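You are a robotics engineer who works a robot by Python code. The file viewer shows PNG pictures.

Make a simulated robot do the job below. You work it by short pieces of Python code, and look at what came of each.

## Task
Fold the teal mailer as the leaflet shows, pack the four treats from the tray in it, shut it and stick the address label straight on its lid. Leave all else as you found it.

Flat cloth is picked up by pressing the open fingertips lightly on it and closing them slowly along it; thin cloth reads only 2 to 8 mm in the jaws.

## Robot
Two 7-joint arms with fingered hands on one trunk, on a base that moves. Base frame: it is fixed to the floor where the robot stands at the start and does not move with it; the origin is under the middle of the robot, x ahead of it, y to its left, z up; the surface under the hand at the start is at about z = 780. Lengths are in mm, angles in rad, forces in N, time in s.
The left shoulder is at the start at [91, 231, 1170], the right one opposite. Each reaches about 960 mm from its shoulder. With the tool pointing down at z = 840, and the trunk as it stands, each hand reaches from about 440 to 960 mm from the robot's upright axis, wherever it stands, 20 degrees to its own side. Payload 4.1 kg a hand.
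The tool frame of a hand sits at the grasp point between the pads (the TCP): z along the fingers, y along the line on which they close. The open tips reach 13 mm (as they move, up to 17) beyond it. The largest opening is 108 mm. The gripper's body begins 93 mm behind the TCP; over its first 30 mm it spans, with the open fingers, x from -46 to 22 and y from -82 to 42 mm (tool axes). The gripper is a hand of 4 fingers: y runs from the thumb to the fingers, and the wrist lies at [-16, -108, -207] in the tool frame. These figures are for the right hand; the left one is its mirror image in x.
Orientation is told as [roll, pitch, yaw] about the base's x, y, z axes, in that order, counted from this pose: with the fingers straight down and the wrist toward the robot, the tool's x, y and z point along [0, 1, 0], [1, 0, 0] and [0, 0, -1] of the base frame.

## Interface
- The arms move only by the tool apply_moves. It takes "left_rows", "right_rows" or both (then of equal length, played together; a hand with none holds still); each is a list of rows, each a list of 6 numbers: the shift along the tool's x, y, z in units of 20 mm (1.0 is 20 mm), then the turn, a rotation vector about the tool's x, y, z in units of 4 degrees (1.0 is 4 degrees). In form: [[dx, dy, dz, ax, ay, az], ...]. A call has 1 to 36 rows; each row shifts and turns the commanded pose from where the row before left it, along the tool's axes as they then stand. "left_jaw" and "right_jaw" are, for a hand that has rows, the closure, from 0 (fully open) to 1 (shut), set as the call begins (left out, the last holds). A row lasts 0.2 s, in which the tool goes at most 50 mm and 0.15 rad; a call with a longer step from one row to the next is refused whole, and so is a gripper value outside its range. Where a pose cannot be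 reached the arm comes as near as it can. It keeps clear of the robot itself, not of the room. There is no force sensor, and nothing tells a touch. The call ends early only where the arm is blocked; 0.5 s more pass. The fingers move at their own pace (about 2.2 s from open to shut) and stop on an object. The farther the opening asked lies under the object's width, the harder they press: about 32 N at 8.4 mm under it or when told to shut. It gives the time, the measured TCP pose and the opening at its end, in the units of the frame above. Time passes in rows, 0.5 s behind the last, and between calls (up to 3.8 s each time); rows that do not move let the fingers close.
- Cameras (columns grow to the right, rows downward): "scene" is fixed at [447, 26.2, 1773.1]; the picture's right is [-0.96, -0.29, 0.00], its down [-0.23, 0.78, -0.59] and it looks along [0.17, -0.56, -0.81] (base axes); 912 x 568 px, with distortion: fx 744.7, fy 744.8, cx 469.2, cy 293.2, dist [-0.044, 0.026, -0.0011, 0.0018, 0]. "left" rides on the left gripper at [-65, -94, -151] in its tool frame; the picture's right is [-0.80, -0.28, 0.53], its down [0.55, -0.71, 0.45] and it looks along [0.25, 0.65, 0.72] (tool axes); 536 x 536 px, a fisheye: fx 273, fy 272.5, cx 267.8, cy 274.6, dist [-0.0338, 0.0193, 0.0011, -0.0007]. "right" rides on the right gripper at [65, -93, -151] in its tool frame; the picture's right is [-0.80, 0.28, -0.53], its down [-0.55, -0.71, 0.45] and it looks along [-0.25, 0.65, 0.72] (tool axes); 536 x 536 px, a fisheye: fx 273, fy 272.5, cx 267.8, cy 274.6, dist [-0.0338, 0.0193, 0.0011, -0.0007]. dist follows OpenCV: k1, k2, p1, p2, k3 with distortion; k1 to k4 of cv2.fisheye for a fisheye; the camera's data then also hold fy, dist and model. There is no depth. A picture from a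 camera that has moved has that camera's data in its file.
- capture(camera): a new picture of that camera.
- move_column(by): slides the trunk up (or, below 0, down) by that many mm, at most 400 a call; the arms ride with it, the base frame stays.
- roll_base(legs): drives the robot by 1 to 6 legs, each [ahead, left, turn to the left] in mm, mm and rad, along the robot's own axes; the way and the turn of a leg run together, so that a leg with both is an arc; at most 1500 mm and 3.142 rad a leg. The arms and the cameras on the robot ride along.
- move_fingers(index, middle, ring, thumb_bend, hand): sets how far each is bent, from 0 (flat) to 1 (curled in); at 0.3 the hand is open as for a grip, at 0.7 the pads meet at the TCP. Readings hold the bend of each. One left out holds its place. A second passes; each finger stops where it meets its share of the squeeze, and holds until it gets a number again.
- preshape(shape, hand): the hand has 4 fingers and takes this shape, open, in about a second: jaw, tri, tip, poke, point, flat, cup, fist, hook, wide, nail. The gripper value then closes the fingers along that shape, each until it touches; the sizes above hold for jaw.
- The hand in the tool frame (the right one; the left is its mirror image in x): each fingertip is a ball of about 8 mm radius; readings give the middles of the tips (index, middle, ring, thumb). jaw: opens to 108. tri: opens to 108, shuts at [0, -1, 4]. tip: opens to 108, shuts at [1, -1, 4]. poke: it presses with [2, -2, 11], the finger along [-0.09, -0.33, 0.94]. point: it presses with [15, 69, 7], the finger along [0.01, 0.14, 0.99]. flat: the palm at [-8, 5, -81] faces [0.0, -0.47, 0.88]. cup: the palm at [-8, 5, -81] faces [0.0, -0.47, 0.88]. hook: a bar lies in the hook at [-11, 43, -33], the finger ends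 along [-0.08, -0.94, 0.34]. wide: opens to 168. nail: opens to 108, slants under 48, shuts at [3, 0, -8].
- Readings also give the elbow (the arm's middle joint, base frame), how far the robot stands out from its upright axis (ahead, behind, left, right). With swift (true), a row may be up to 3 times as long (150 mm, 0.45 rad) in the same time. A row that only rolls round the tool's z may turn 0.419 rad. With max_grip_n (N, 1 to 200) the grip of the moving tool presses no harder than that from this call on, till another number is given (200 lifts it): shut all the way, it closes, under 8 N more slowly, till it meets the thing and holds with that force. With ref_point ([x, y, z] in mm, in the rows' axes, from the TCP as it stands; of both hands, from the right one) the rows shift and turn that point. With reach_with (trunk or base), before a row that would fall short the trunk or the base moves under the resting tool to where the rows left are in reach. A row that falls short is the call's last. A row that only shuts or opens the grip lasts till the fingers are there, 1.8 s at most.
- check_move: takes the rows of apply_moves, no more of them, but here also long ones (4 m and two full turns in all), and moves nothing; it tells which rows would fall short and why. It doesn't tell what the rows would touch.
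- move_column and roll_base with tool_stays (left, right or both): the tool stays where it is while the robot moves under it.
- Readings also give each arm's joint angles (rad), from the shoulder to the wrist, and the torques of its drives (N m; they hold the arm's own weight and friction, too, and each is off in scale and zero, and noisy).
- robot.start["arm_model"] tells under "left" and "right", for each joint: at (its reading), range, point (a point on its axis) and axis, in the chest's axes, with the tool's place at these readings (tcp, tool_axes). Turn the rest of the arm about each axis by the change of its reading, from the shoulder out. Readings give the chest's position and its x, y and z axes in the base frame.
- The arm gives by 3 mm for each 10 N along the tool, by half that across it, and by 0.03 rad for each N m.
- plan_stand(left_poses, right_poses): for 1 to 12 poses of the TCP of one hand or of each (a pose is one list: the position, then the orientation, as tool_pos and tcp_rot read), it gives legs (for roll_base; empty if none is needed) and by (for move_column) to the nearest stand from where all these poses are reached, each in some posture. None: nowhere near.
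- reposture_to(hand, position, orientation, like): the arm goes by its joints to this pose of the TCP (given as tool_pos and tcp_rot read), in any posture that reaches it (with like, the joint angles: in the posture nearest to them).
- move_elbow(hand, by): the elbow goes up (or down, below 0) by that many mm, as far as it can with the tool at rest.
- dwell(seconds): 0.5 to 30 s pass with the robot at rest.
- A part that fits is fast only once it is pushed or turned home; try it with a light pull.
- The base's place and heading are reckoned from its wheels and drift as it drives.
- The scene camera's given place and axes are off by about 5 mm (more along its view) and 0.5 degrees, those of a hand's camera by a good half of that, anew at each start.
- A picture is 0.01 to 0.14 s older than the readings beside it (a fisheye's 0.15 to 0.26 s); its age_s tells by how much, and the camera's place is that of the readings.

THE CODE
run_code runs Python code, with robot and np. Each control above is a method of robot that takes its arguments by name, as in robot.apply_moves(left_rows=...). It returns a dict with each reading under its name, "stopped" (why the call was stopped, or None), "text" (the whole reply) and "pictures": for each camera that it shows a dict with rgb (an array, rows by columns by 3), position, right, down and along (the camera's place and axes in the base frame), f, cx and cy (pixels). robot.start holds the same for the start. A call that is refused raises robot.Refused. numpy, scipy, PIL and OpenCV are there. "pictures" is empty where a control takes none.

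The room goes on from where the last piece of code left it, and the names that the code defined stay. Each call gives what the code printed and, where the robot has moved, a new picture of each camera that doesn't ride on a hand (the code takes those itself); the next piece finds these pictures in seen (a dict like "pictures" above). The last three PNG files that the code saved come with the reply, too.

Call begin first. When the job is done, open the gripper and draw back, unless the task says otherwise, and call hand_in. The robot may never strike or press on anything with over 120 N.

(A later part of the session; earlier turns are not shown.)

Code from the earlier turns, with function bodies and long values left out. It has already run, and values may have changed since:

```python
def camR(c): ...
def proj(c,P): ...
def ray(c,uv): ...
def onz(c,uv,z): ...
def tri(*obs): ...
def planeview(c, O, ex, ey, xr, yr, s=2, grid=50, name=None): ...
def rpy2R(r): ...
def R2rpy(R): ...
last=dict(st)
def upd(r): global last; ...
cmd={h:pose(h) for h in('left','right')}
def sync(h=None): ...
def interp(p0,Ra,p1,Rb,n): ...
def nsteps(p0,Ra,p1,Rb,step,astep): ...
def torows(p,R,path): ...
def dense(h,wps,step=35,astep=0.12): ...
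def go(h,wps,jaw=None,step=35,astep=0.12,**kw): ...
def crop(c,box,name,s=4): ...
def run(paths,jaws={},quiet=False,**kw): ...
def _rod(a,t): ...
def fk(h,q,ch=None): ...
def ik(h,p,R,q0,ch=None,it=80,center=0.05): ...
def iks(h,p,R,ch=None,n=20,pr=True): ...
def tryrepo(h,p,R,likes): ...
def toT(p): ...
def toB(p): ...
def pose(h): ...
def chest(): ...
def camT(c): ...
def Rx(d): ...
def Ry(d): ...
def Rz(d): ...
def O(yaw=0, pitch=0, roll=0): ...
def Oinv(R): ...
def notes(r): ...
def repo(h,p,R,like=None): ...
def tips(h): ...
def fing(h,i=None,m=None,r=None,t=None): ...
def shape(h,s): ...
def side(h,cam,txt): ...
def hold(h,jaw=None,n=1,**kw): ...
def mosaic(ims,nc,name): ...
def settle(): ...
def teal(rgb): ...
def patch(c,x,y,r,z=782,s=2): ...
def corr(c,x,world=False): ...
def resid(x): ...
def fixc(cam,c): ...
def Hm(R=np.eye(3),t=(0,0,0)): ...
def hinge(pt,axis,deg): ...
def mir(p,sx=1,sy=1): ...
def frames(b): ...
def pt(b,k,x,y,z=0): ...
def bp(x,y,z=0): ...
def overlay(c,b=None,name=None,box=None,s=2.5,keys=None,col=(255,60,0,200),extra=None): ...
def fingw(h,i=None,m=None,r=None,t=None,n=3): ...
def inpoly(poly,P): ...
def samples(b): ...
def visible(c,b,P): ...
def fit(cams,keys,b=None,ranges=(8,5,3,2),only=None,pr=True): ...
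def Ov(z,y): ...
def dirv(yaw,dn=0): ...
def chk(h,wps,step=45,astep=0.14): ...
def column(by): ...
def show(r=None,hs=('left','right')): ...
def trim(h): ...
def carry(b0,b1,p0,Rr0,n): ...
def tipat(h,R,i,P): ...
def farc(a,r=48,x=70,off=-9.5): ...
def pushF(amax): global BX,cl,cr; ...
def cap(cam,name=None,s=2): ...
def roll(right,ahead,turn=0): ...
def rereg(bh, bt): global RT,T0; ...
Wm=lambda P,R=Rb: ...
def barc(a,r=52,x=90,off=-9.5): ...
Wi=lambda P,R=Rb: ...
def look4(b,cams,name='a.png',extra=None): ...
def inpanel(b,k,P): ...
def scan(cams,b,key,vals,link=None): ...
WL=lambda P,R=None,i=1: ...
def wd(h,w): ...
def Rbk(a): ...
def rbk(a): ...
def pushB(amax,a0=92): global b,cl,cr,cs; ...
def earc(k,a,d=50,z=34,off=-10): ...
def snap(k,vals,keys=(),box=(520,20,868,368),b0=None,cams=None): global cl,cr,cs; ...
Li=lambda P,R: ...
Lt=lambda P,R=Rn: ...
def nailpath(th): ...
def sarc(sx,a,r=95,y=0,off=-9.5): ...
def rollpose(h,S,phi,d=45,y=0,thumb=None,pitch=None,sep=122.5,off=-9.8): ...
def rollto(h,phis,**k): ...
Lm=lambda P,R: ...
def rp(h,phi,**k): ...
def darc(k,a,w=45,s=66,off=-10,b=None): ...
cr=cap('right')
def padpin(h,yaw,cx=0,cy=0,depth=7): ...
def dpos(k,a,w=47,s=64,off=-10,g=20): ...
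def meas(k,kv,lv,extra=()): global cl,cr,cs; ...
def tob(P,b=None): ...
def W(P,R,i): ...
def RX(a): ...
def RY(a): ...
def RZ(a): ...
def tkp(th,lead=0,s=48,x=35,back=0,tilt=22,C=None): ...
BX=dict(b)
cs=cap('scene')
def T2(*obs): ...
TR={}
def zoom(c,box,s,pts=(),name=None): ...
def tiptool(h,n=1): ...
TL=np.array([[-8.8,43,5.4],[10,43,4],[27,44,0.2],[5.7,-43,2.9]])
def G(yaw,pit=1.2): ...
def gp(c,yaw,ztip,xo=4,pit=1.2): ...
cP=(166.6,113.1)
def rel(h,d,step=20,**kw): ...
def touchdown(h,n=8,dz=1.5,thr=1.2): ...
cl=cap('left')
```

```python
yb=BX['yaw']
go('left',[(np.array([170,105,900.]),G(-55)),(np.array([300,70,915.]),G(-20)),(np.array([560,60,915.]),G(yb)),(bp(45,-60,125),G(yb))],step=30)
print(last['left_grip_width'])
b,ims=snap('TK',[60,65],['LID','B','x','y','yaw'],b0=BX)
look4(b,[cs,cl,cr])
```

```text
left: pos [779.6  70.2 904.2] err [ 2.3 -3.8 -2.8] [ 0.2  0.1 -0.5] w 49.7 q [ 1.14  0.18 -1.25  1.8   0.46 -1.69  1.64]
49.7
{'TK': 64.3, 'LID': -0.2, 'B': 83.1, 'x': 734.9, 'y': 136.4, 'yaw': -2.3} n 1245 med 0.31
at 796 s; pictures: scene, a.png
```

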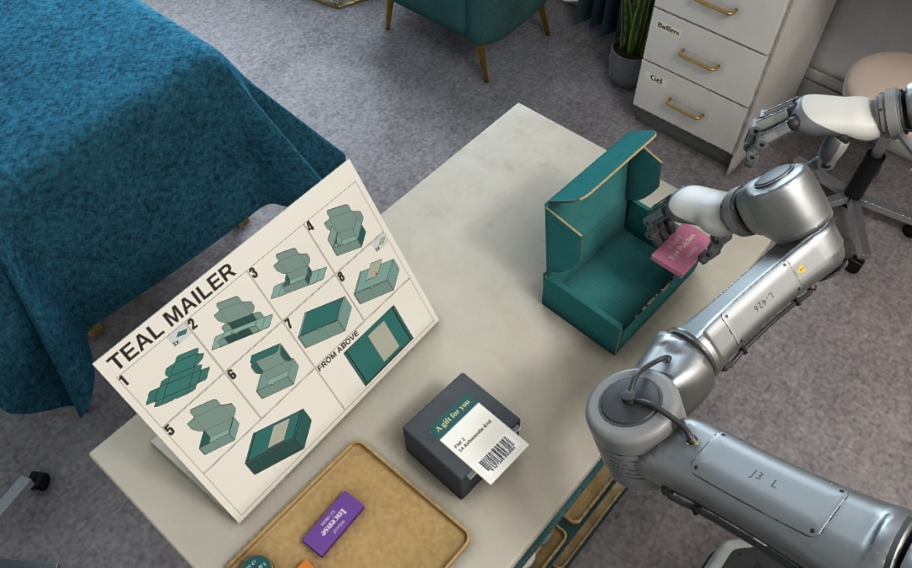

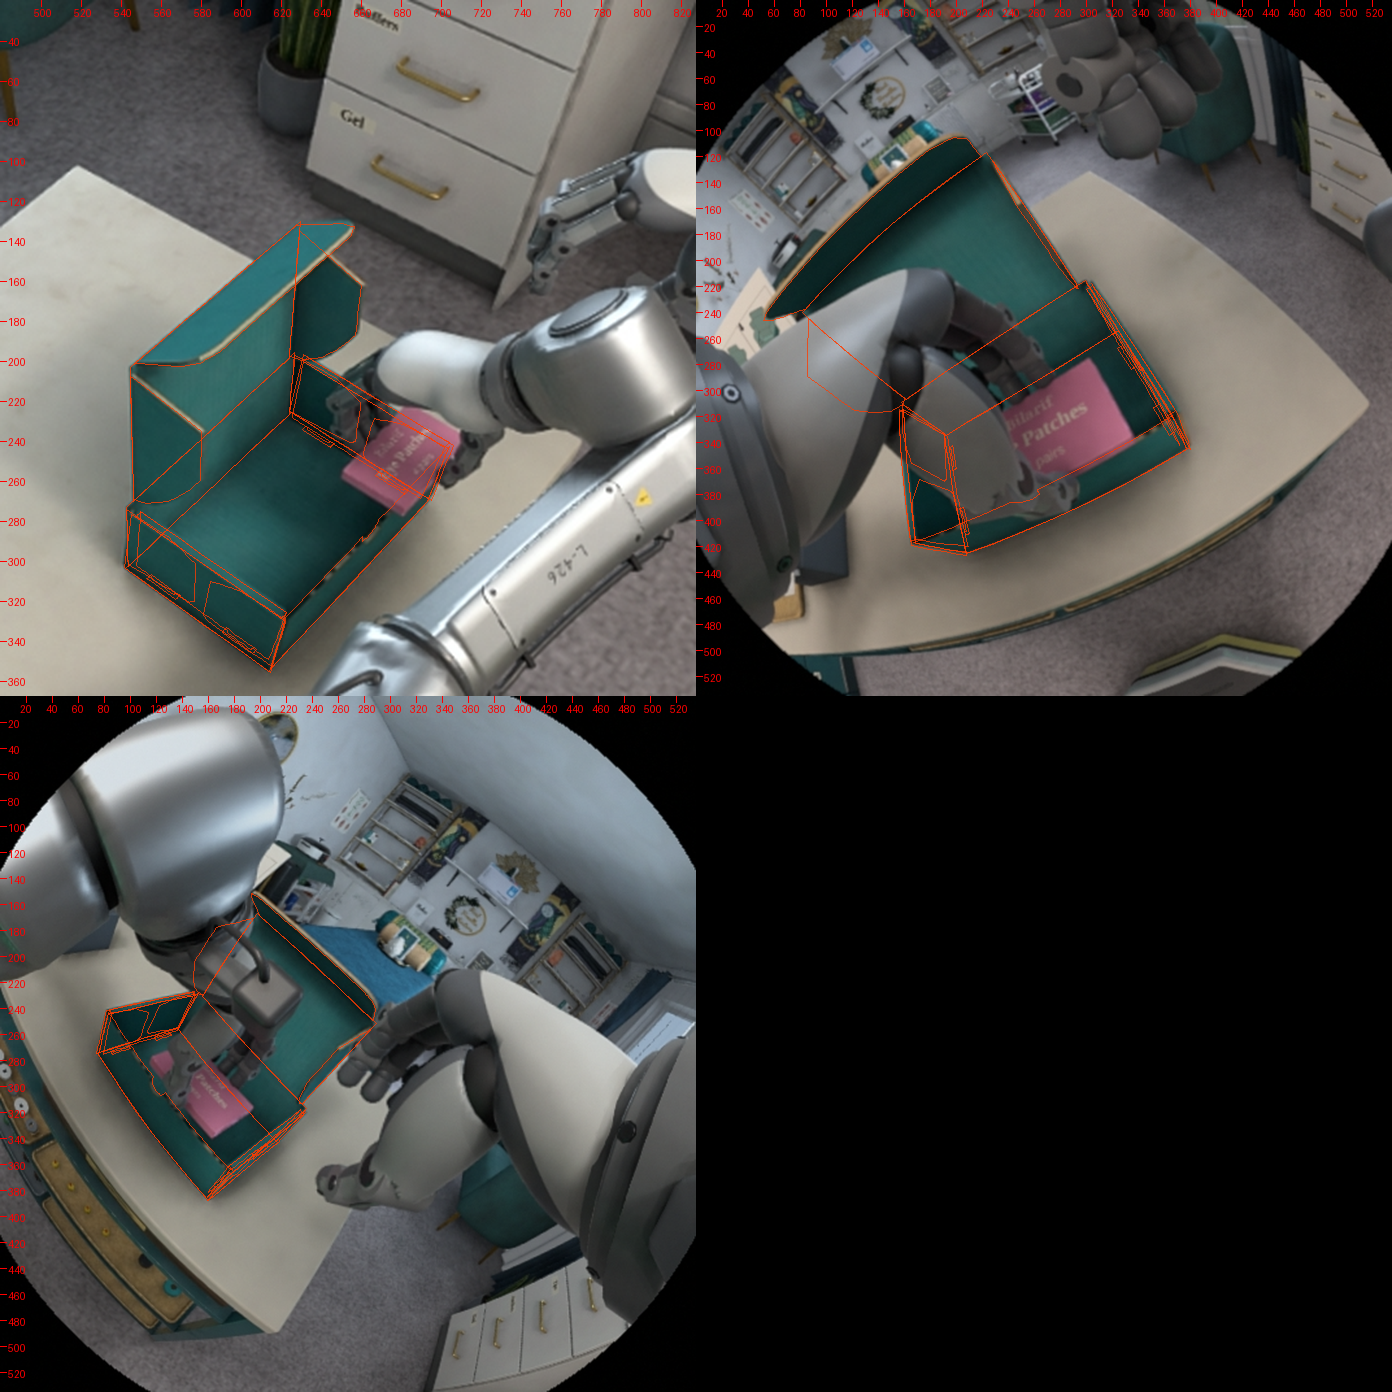

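```python
BX=dict(b); yb=BX['yaw']
go('right',[(np.array([1020,0,1020.]),O(20,20))])
def elb(h): 
    return last[h+'_elbow']
go('left',[(bp(48,-20,105),G(yb)),(bp(50,2,92),G(yb))],step=20); trim('left')
go('left',[(bp(50,2,24),G(yb))],step=15); trim('left')
print(elb('left'))
touchdown('left',n=9,thr=1.0)
cl=cap('left','a.png',2)
```

```text
right: pos [1018.     0.4 1020.4] err [-2.   0.4  0.4] [-0.  -0.2 -0.1] w 48.1 q [ 1.49  2.05 -2.05  2.34 -0.02 -0.16  1.57]
left: pos [784.4 135.  873.1] err [-0.6 -1.4 -0.9] [ 0.2  0.1 -0.4] w 49.7 q [ 1.16  0.16 -1.26  1.56  0.47 -1.49  1.55]
left: pos [787.7 135.4 806.3] err [ 2.7 -0.9  0.3] [-0.3 -0.2  0. ] w 49.7 q [ 1.09  0.12 -1.34  1.44  0.4  -1.37  1.59]
[346.2, -369.0, 1010.4]
  z 805.1 e 0.8 tips [802.8 800.6 803.7 800.6]
  z 802.6 e -0.2 tips [800.3 798.1 801.2 798.3]
  z 801.0 e -0.3 tips [798.7 796.5 799.6 796.7]
  z 800.1 e 0.3 tips [797.8 795.6 798.7 795.8]
  z 797.8 e -0.5 tips [795.5 793.3 796.4 793.5]
  z 797.8 e 1.0 tips [795.5 793.3 796.4 793.5]
  z 796.3 e 1.0 tips [793.8 791.9 794.8 792.1]
  z 796.3 e 2.5 tips [793.2 791.7 794.8 792. ]
at 808 s; pictures: scene, a.png
```

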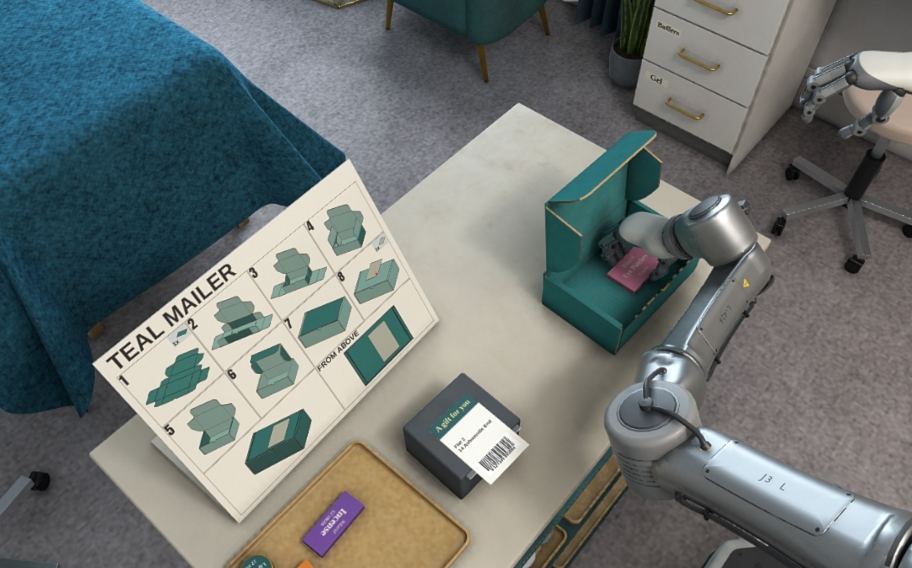

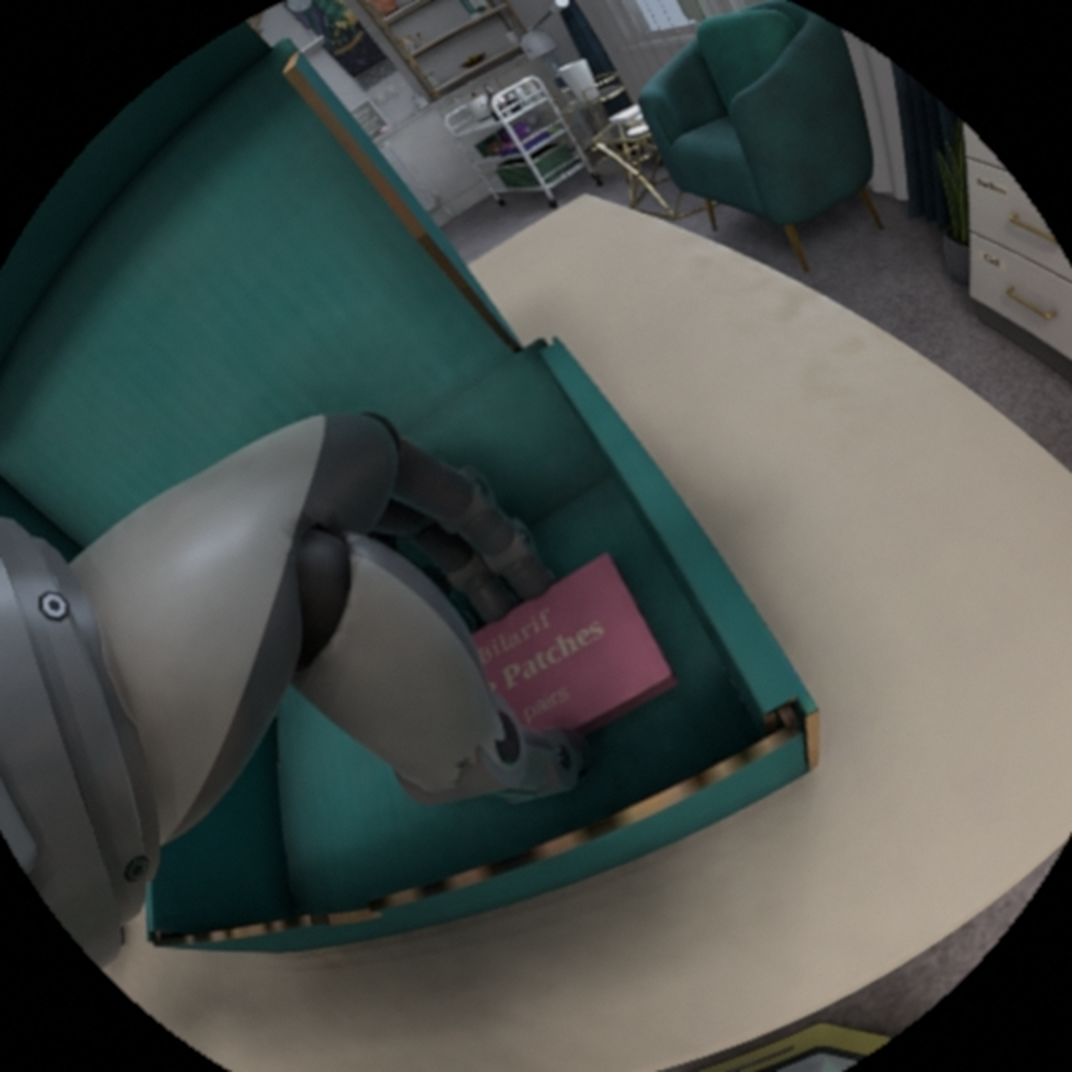

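```python
rel('left',(0,0,2.5))
hold('left',0.38,3); print(last['left_grip_width'])
go('left',[(bp(50,2,40),G(yb)),(bp(50,0,92),G(yb)),(bp(45,-60,125),G(yb))],step=20)
cl=cap('left','a.png',2)
go('left',[(np.array([560,60,915.]),G(yb)),(np.array([300,70,915.]),G(0)),(np.array([150,110,890.]),G(20))])
cO=(70.7,160.9)
wps=[gp(cO,50,870),gp(cO,89,850),gp(cO,89,800)]
r_=chk('left',wps)
```

```text
left: pos [785.3 136.9 797.4] err [0.4 0.5 0.9] [-0.1  0.1  0.2] w 50.5 q [ 1.08  0.12 -1.35  1.43  0.39 -1.36  1.59]
66.7
left: pos [777.9  72.6 907.2] err [ 0.3 -2.   0.2] [0.1 0.2 0.2] w 66.7 q [ 1.15  0.18 -1.25  1.8   0.47 -1.69  1.65]
left: pos [149.4 106.9 889. ] err [-0.6 -3.1 -1. ] [-0.1 -0.  -0.1] w 66.7 q [ 0.56  1.47 -0.91  2.03  0.68 -0.94  1.41]
11 every row is in reach
left fingertips at the last pose, as now bent (base frame): [[733.0, -111.0, 803.0], [716.0, -103.0, 802.0], [700.0, -96.0, 804.0], [687.0, -181.0, 801.0]]
at 817 s; pictures: scene, a.png
```

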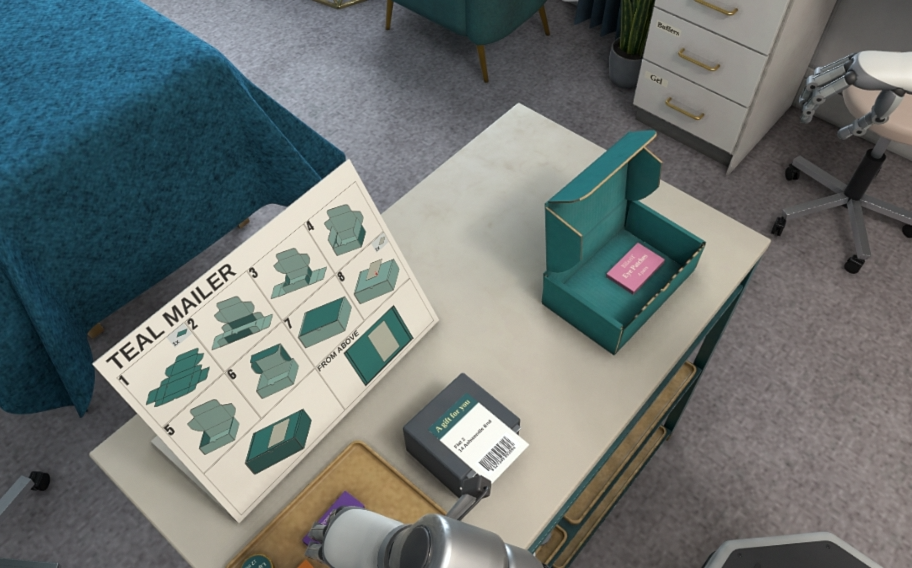

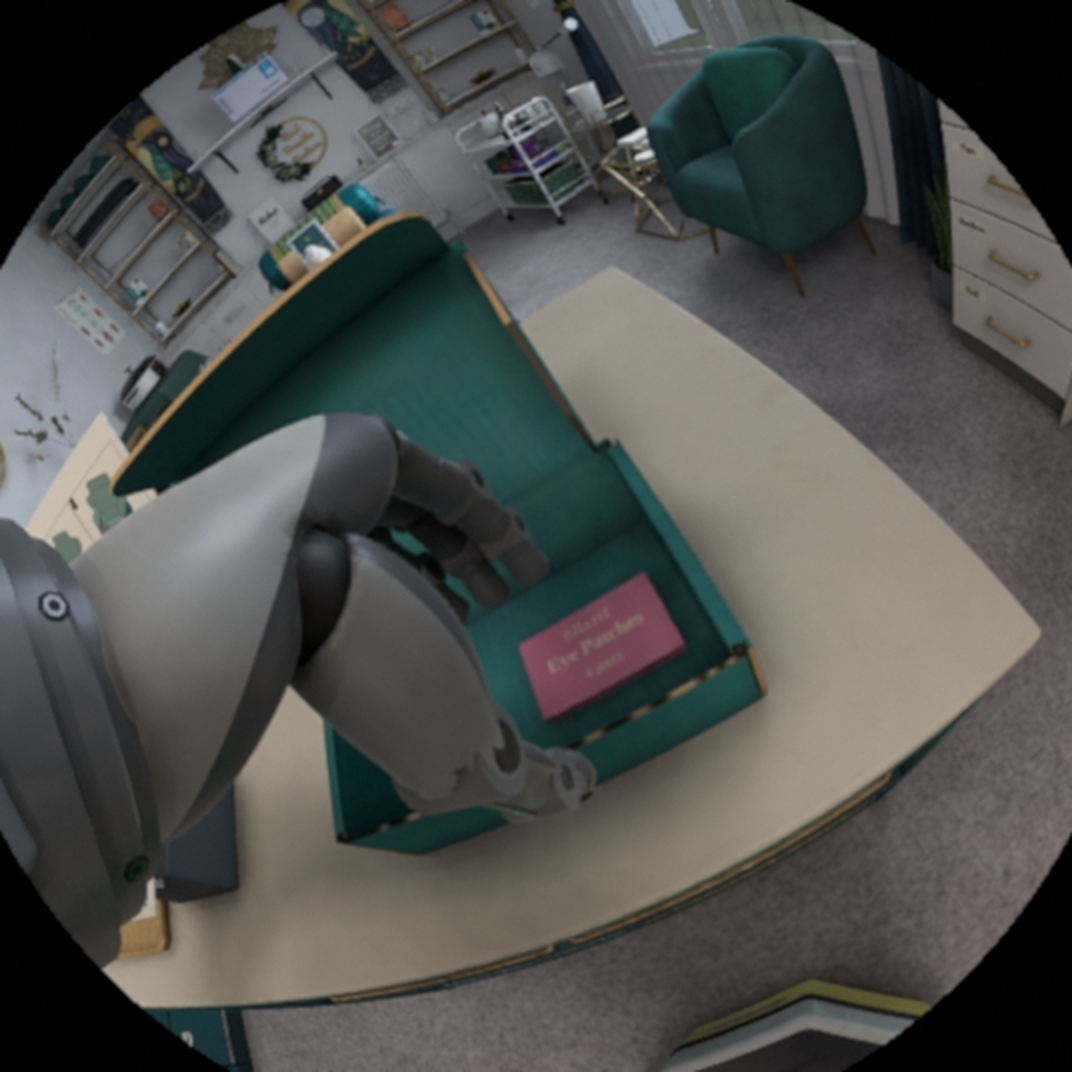

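```python
cO=(74,160.9)
go('left',[gp(cO,50,870),gp(cO,89,850),gp(cO,89,812)],jaw=0.43); trim('left')
print(last['left_grip_width'],tips('left').round(1))
cl=cap('left'); 
zoom(cl,(150,200,450,500),4,[list(P[:2])+[794] for P in TR['orange']]+[[t[0],t[1],785] for t in tips('left')],'a.png')
planeview(cl,np.array([0,0,794.]),np.array([1.,0,0]),np.array([0,1.,0]),(0,220),(100,290),5,10,'b.png')
```

```text
left: pos [ 73.4 160.8 817.9] err [-0.8 -3.7  1.6] [-0.1  0.3  0.4] w 61.1 q [ 0.74  1.03 -0.93  1.51  0.63 -1.68  2.17]
61.1 [[ 37.9 174.8 812.7]
 [ 37.9 156.  811.6]
 [ 37.1 139.  813.3]
 [116.1 159.6 811.2]]
at 821 s; pictures: scene, a.png, b.png
```

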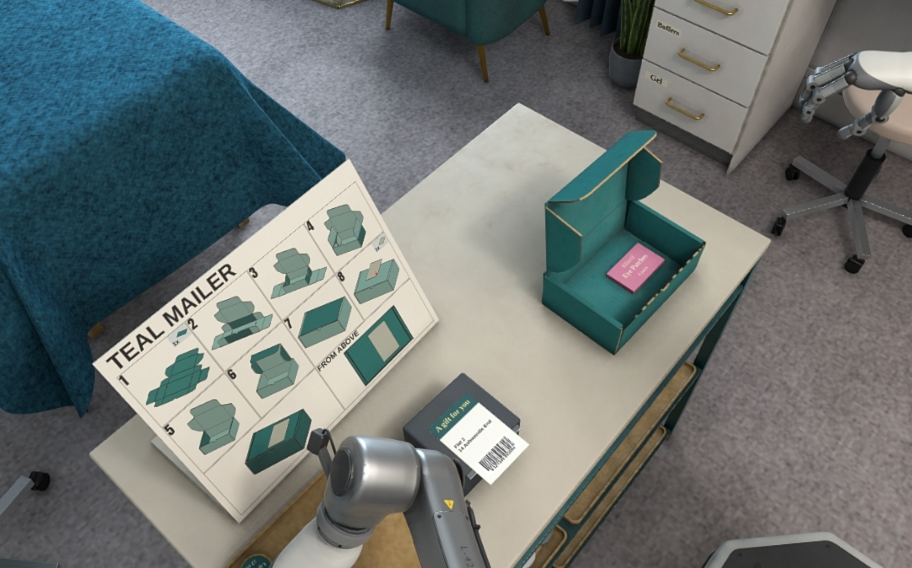

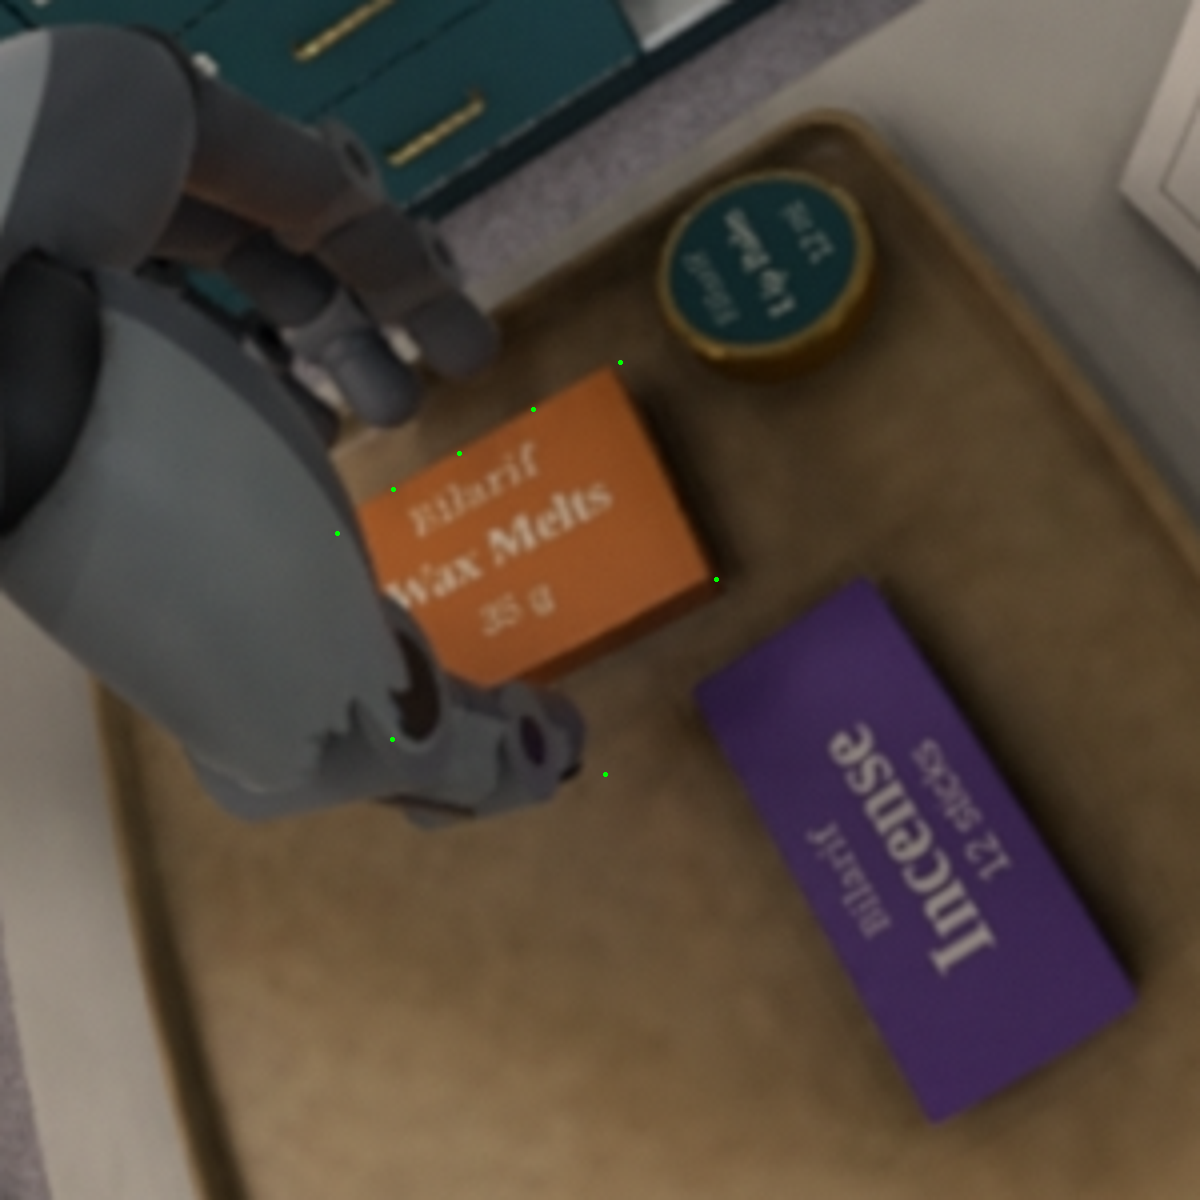

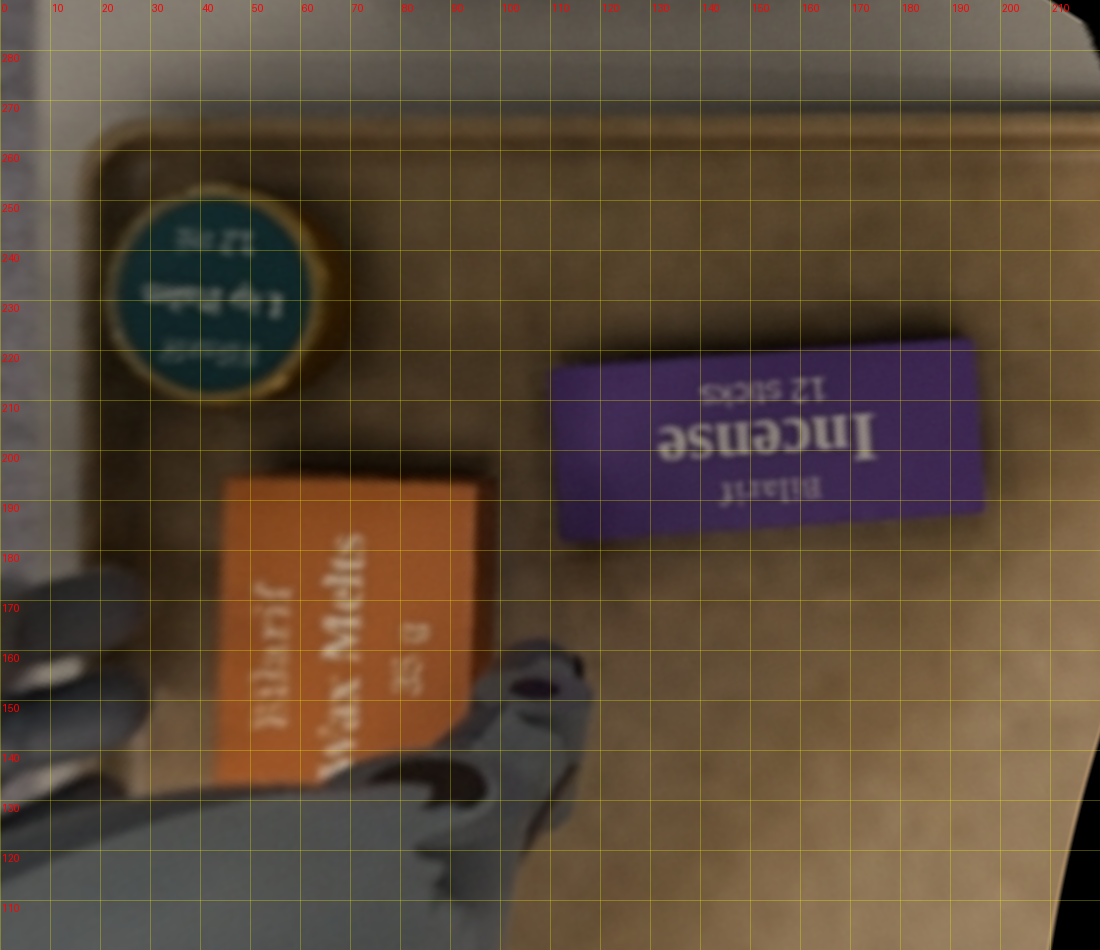

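```python
rel('left',(-4.5,0,-4)); trim('left'); print(tips('left').round(1))
rel('left',(0,0,-9),step=5)
touchdown('left',n=7,thr=1.3)
```

```text
left: pos [ 71.1 163.2 810.3] err [ 1.5 -1.3 -2. ] [-0.  -0.1 -0.2] w 61.1 q [ 0.74  1.02 -0.93  1.48  0.63 -1.64  2.15]
[[ 31.4 176.9 810.8]
 [ 31.4 158.1 809.7]
 [ 30.6 141.1 811.4]
 [109.6 161.7 809.3]]
left: pos [ 68.2 166.7 805.1] err [-1.5  2.2  1.8] [ 0.1  0.  -0.2] w 61.1 q [ 0.74  1.02 -0.96  1.45  0.63 -1.62  2.15]
  z 802.9 e -0.7 tips [800.5 799.3 801.  798.9]
  z 802.0 e -0.1 tips [799.6 798.4 800.1 798. ]
  z 801.4 e 0.8 tips [799.  797.8 799.5 797.4]
  z 797.7 e -1.4 tips [795.3 794.1 795.9 793.7]
  z 798.8 e 1.2 tips [796.4 795.2 796.9 794.8]
  z 797.4 e 1.3 tips [794.9 793.8 795.5 793.4]
  z 797.2 e 2.6 tips [794.8 793.6 795.3 793.2]
at 827 s; pictures: scene
```

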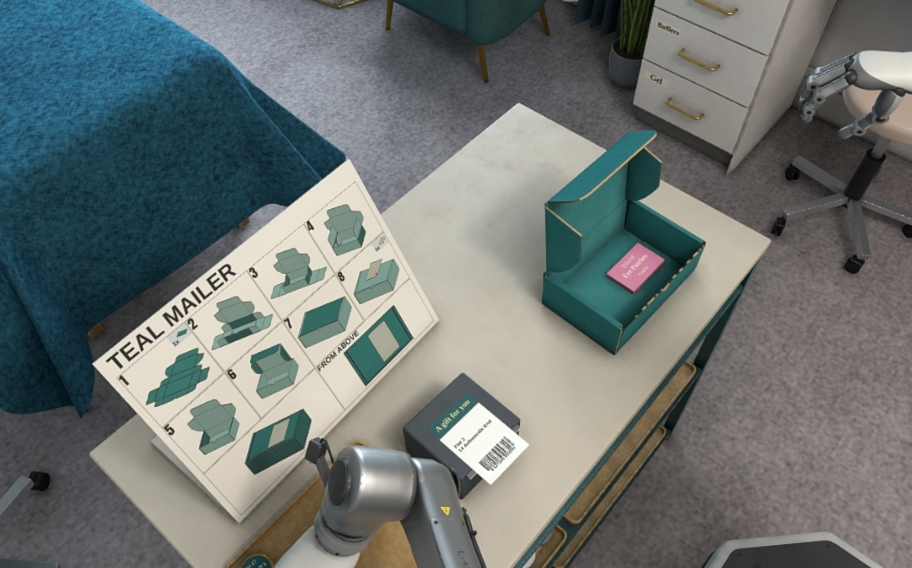

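```python
rel('left',(0,0,3))
hold('left',0.9,4,max_grip_n=12)
print(last['left_grip_width'],tips('left').round(1)); zO=pose('left')[0][2]
rel('left',(0,0,30),step=8)
print(last['left_grip_width'])
cl=cap('left'); zoom(cl,(150,200,450,500),4,[],'a.png')
```

```text
left: pos [ 69.3 167.4 797.7] err [-0.4  2.9  1.9] [-0.1 -0.1 -0.2] w 61.1 q [ 0.74  1.01 -0.96  1.44  0.62 -1.61  2.15]
45.3 [[ 40.  176.6 794.6]
 [ 39.2 159.9 792.8]
 [ 38.  141.  795.7]
 [101.4 163.7 793.5]]
left: pos [ 69.7 166.7 826.9] err [0.  2.2 1.1] [ 0.   0.  -0.2] w 43.4 q [ 0.75  1.04 -0.92  1.49  0.64 -1.66  2.14]
43.4
at 831 s; pictures: scene, a.png
```

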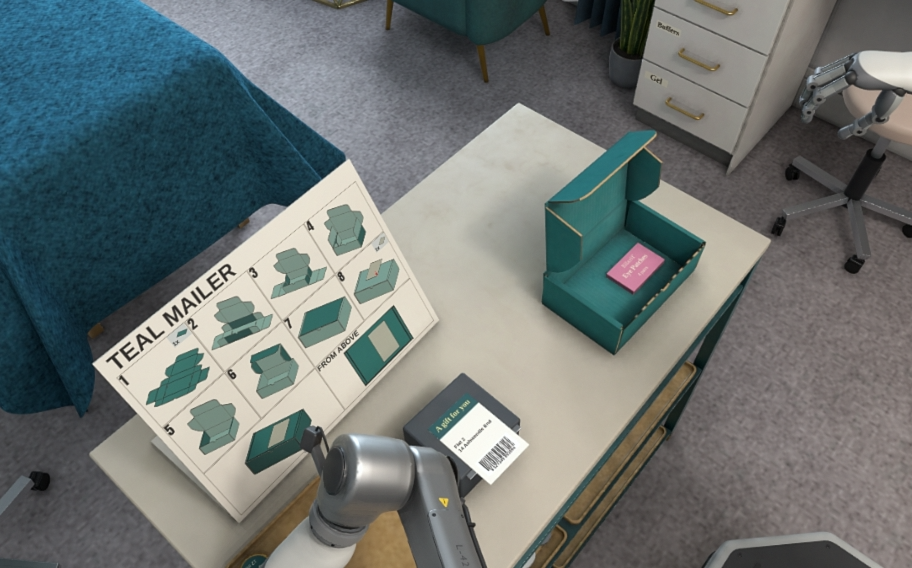

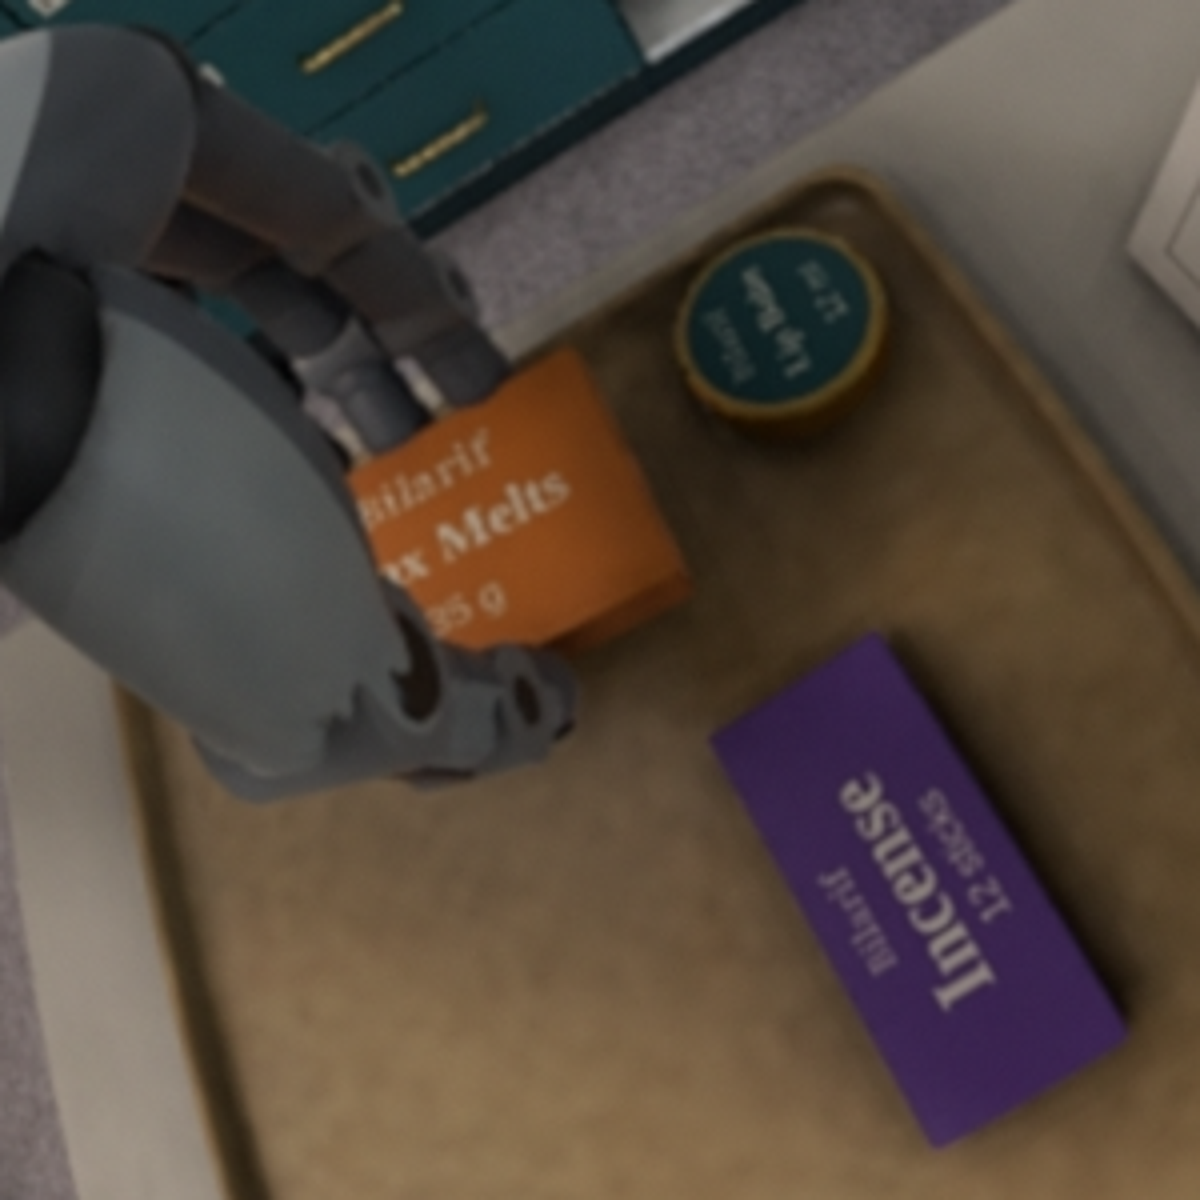

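```python
go('left',[(np.array([90,140,860.]),G(80)),(np.array([170,105,900.]),G(30))],step=20)
print(last['left_grip_width'])
go('left',[(np.array([300,70,915.]),G(0)),(np.array([560,60,915.]),G(yb)),(bp(-32,-60,120),G(yb))],step=30)
print(last['left_grip_width'])
b,ims=snap('TK',[60,65],['LID','B','x','y','yaw'],b0=BX)
def boxview(c,z,b=None,name='a.png',s=4):
    b=b or BX; Rz=RZ(b['yaw'])
    return planeview(c,np.array([b['x'],b['y'],782+z]),Rz[:,0],Rz[:,1],(-130,130),(-90,90),s,10,name)
boxview(cs,11); cl=cap('left','b.png',2)
```

```text
left: pos [169.1 107.7 902. ] err [-0.9  2.7  2. ] [ 0.1  0.2 -0. ] w 43.4 q [ 0.61  1.42 -0.9   2.09  0.65 -1.18  1.58]
43.4
left: pos [699.4  80.8 903. ] err [-1.2  3.1  1. ] [ 0.4  0.1 -0.1] w 43.4 q [ 1.1   0.38 -1.25  1.98  0.48 -1.66  1.63]
43.4
{'TK': 64.3, 'LID': 0.5, 'B': 82.5, 'x': 734.9, 'y': 136.1, 'yaw': -2.2} n 1380 med 0.47
at 838 s; pictures: scene, a.png, b.png
```

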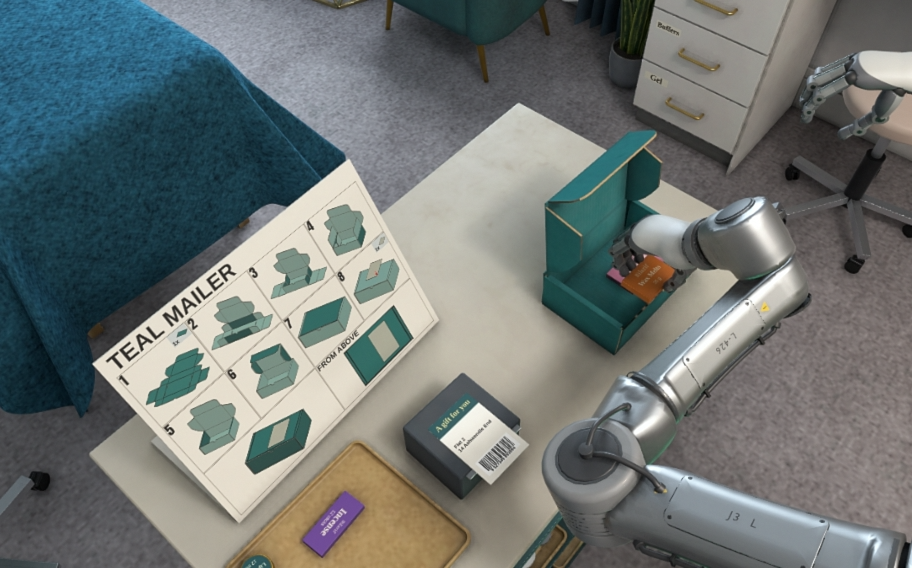

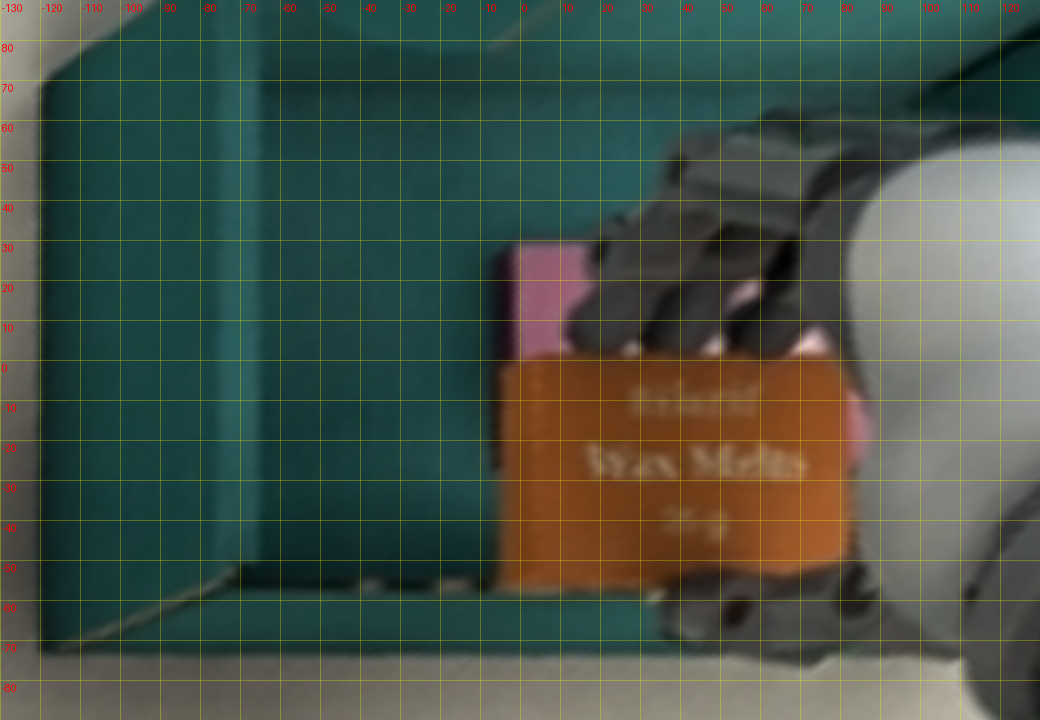

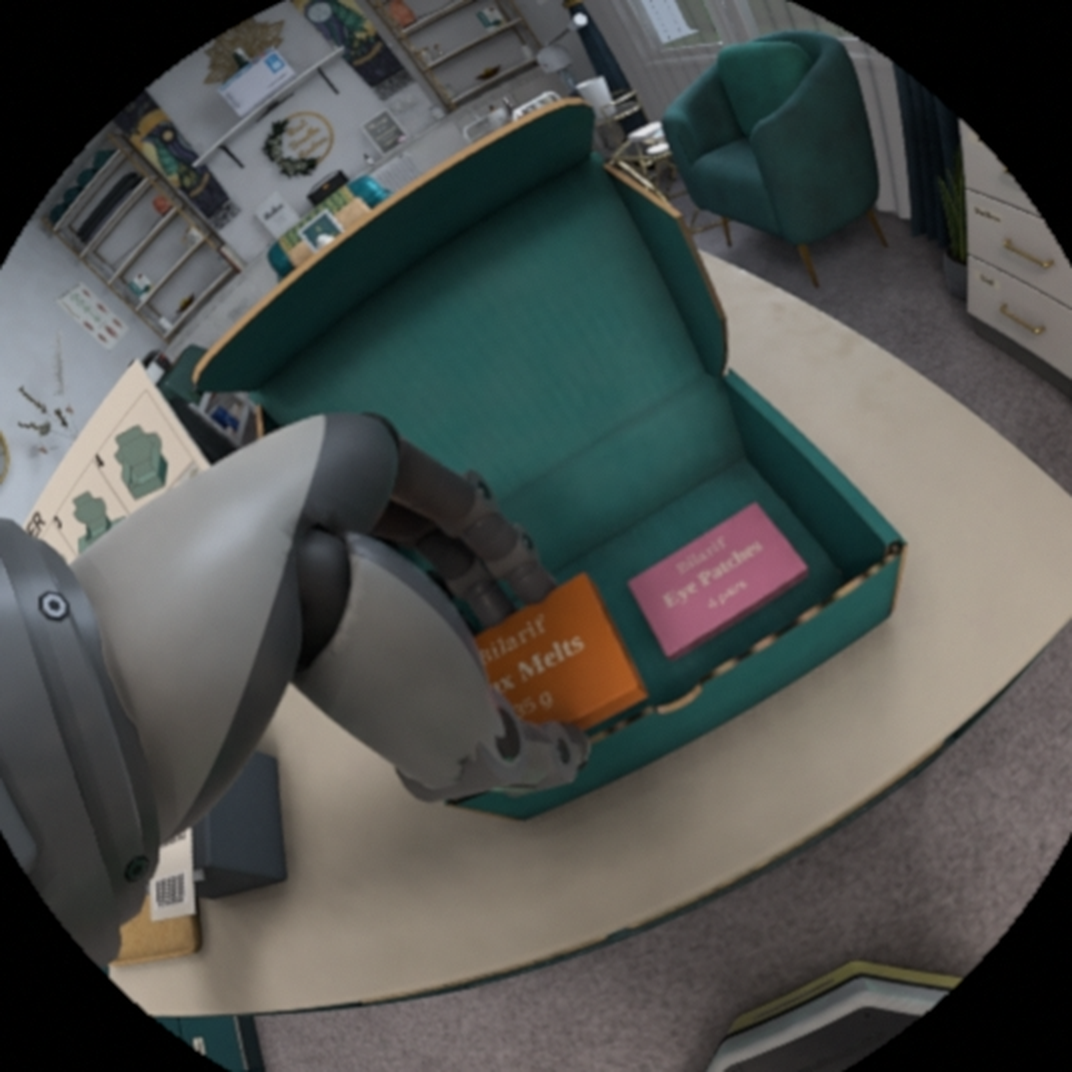

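```python
go('left',[(bp(-33,-20,103),G(yb)),(bp(-34,0,92),G(yb))],step=20); trim('left')
go('left',[(bp(-35,0,32),G(yb))],step=15); trim('left')
cl=cap('left','a.png',2); print(tob(pose('left')[0]))
```

```text
left: pos [701.  141.7 876. ] err [-0.  4.  2.] [ 0.3  0.1 -0.3] w 43.4 q [ 1.11  0.36 -1.25  1.76  0.48 -1.48  1.55]
left: pos [698.8 134.9 813.4] err [-1.2 -2.8 -0.6] [-0.3  0.   0.3] w 44.5 q [ 1.03  0.34 -1.32  1.69  0.4  -1.4   1.57]
[-33.83801713  -0.43342622  32.4       ]
at 843 s; pictures: scene, a.png
```

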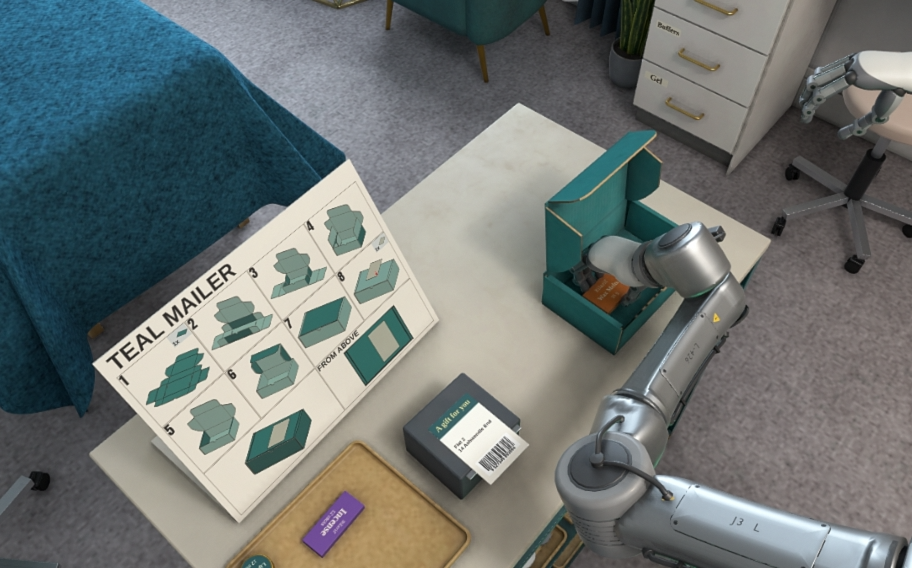

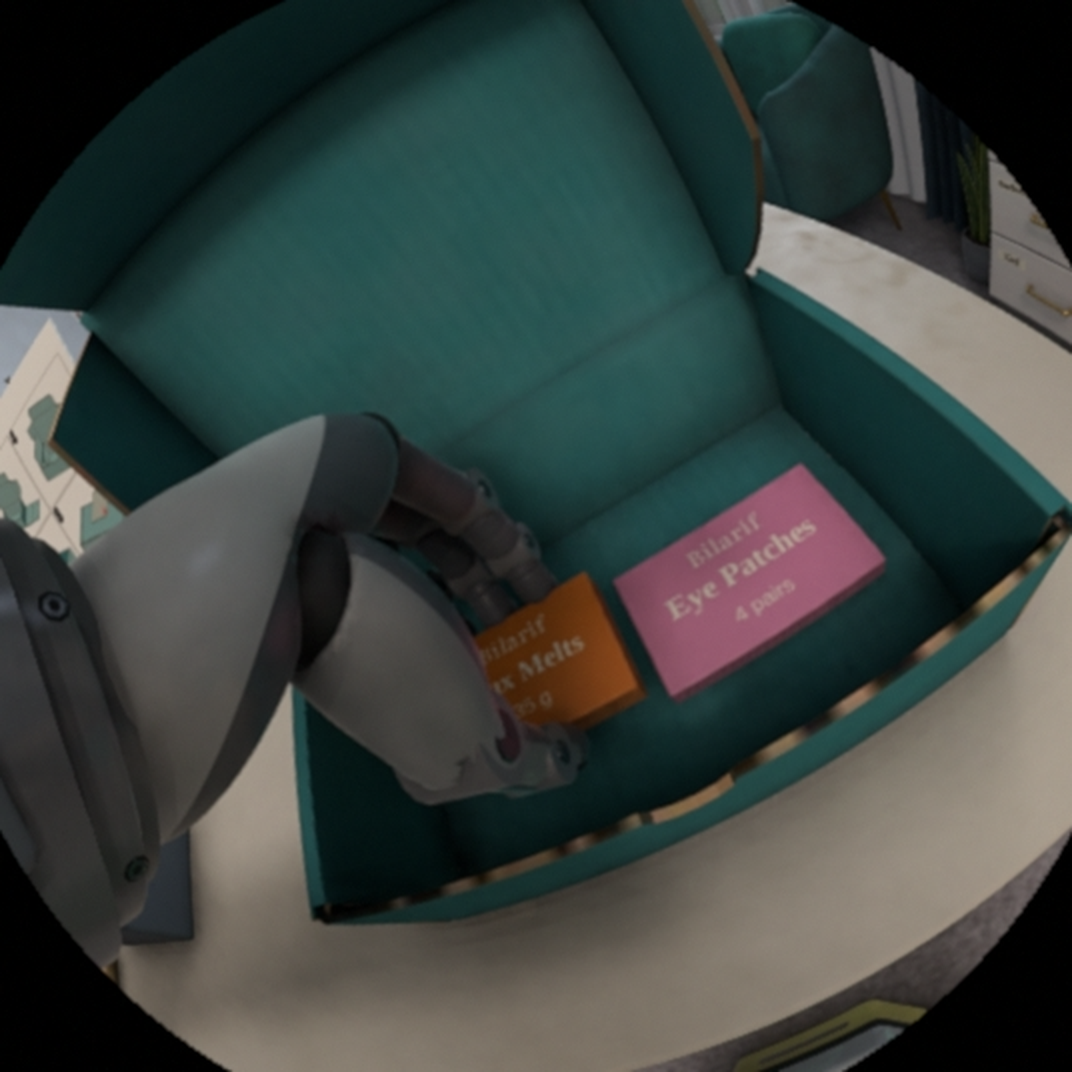

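```python
rel('left',(0,0,-12),step=6)
touchdown('left',n=8,thr=1.6)
rel('left',(0,0,2))
hold('left',0.43,3); print(last['left_grip_width'])
go('left',[(bp(-34,0,40),G(yb)),(bp(-33,-2,92),G(yb)),(bp(-30,-60,122),G(yb))],step=20)
cl=cap('left','a.png',2)
cV=(153.3,202.8)
go('left',[(np.array([560,60,915.]),G(yb)),(np.array([300,70,915.]),G(0)),(np.array([170,150,890.]),G(4)),gp(cV,4,850),gp(cV,4,812)],jaw=0.52); trim('left')
print(last['left_grip_width'],tips('left').round(1))
cl=cap('left'); 
zoom(cl,(150,200,450,500),4,[list(P[:2])+[794] for P in TR['purple']]+[[t[0],t[1],785] for t in tips('left')],'b.png')
```

```text
left: pos [701.8 139.5 802.5] err [1.8 1.8 0.5] [0.4 0.1 0.3] w 44.2 q [ 1.02  0.32 -1.33  1.65  0.37 -1.37  1.57]
  z 802.3 e 1.3 tips [800.8 796.6 800.8 798. ]
  z 800.1 e 0.6 tips [798.6 794.4 798.4 795.9]
  z 798.3 e 0.3 tips [796.8 792.6 796.7 794.1]
  z 796.8 e 0.3 tips [795.3 791.2 795.4 792.5]
  z 796.7 e 1.7 tips [795.2 791.1 795.3 792.4]
left: pos [702.  139.  796.8] err [2.  1.3 0.3] [0.3 0.  0.3] w 43.9 q [ 1.01  0.32 -1.33  1.64  0.36 -1.37  1.57]
61.2
left: pos [703.1  78.3 904.1] err [0.5 0.7 0.1] [ 0.6 -0.1  0.5] w 61.2 q [ 1.1   0.37 -1.25  1.97  0.47 -1.67  1.65]
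left: pos [156.2 202.3 814.8] err [-0.7 -0.7 -1.5] [ 0.2 -0.3 -0.2] w 51.8 q [ 0.71  1.2  -1.02  1.59  0.87 -0.69  0.88]
51.8 [[161.2 237.1 814.5]
 [144.5 236.6 813. ]
 [125.3 236.6 814.4]
 [154.9 170.4 812.5]]
at 858 s; pictures: scene, a.png, b.png
```

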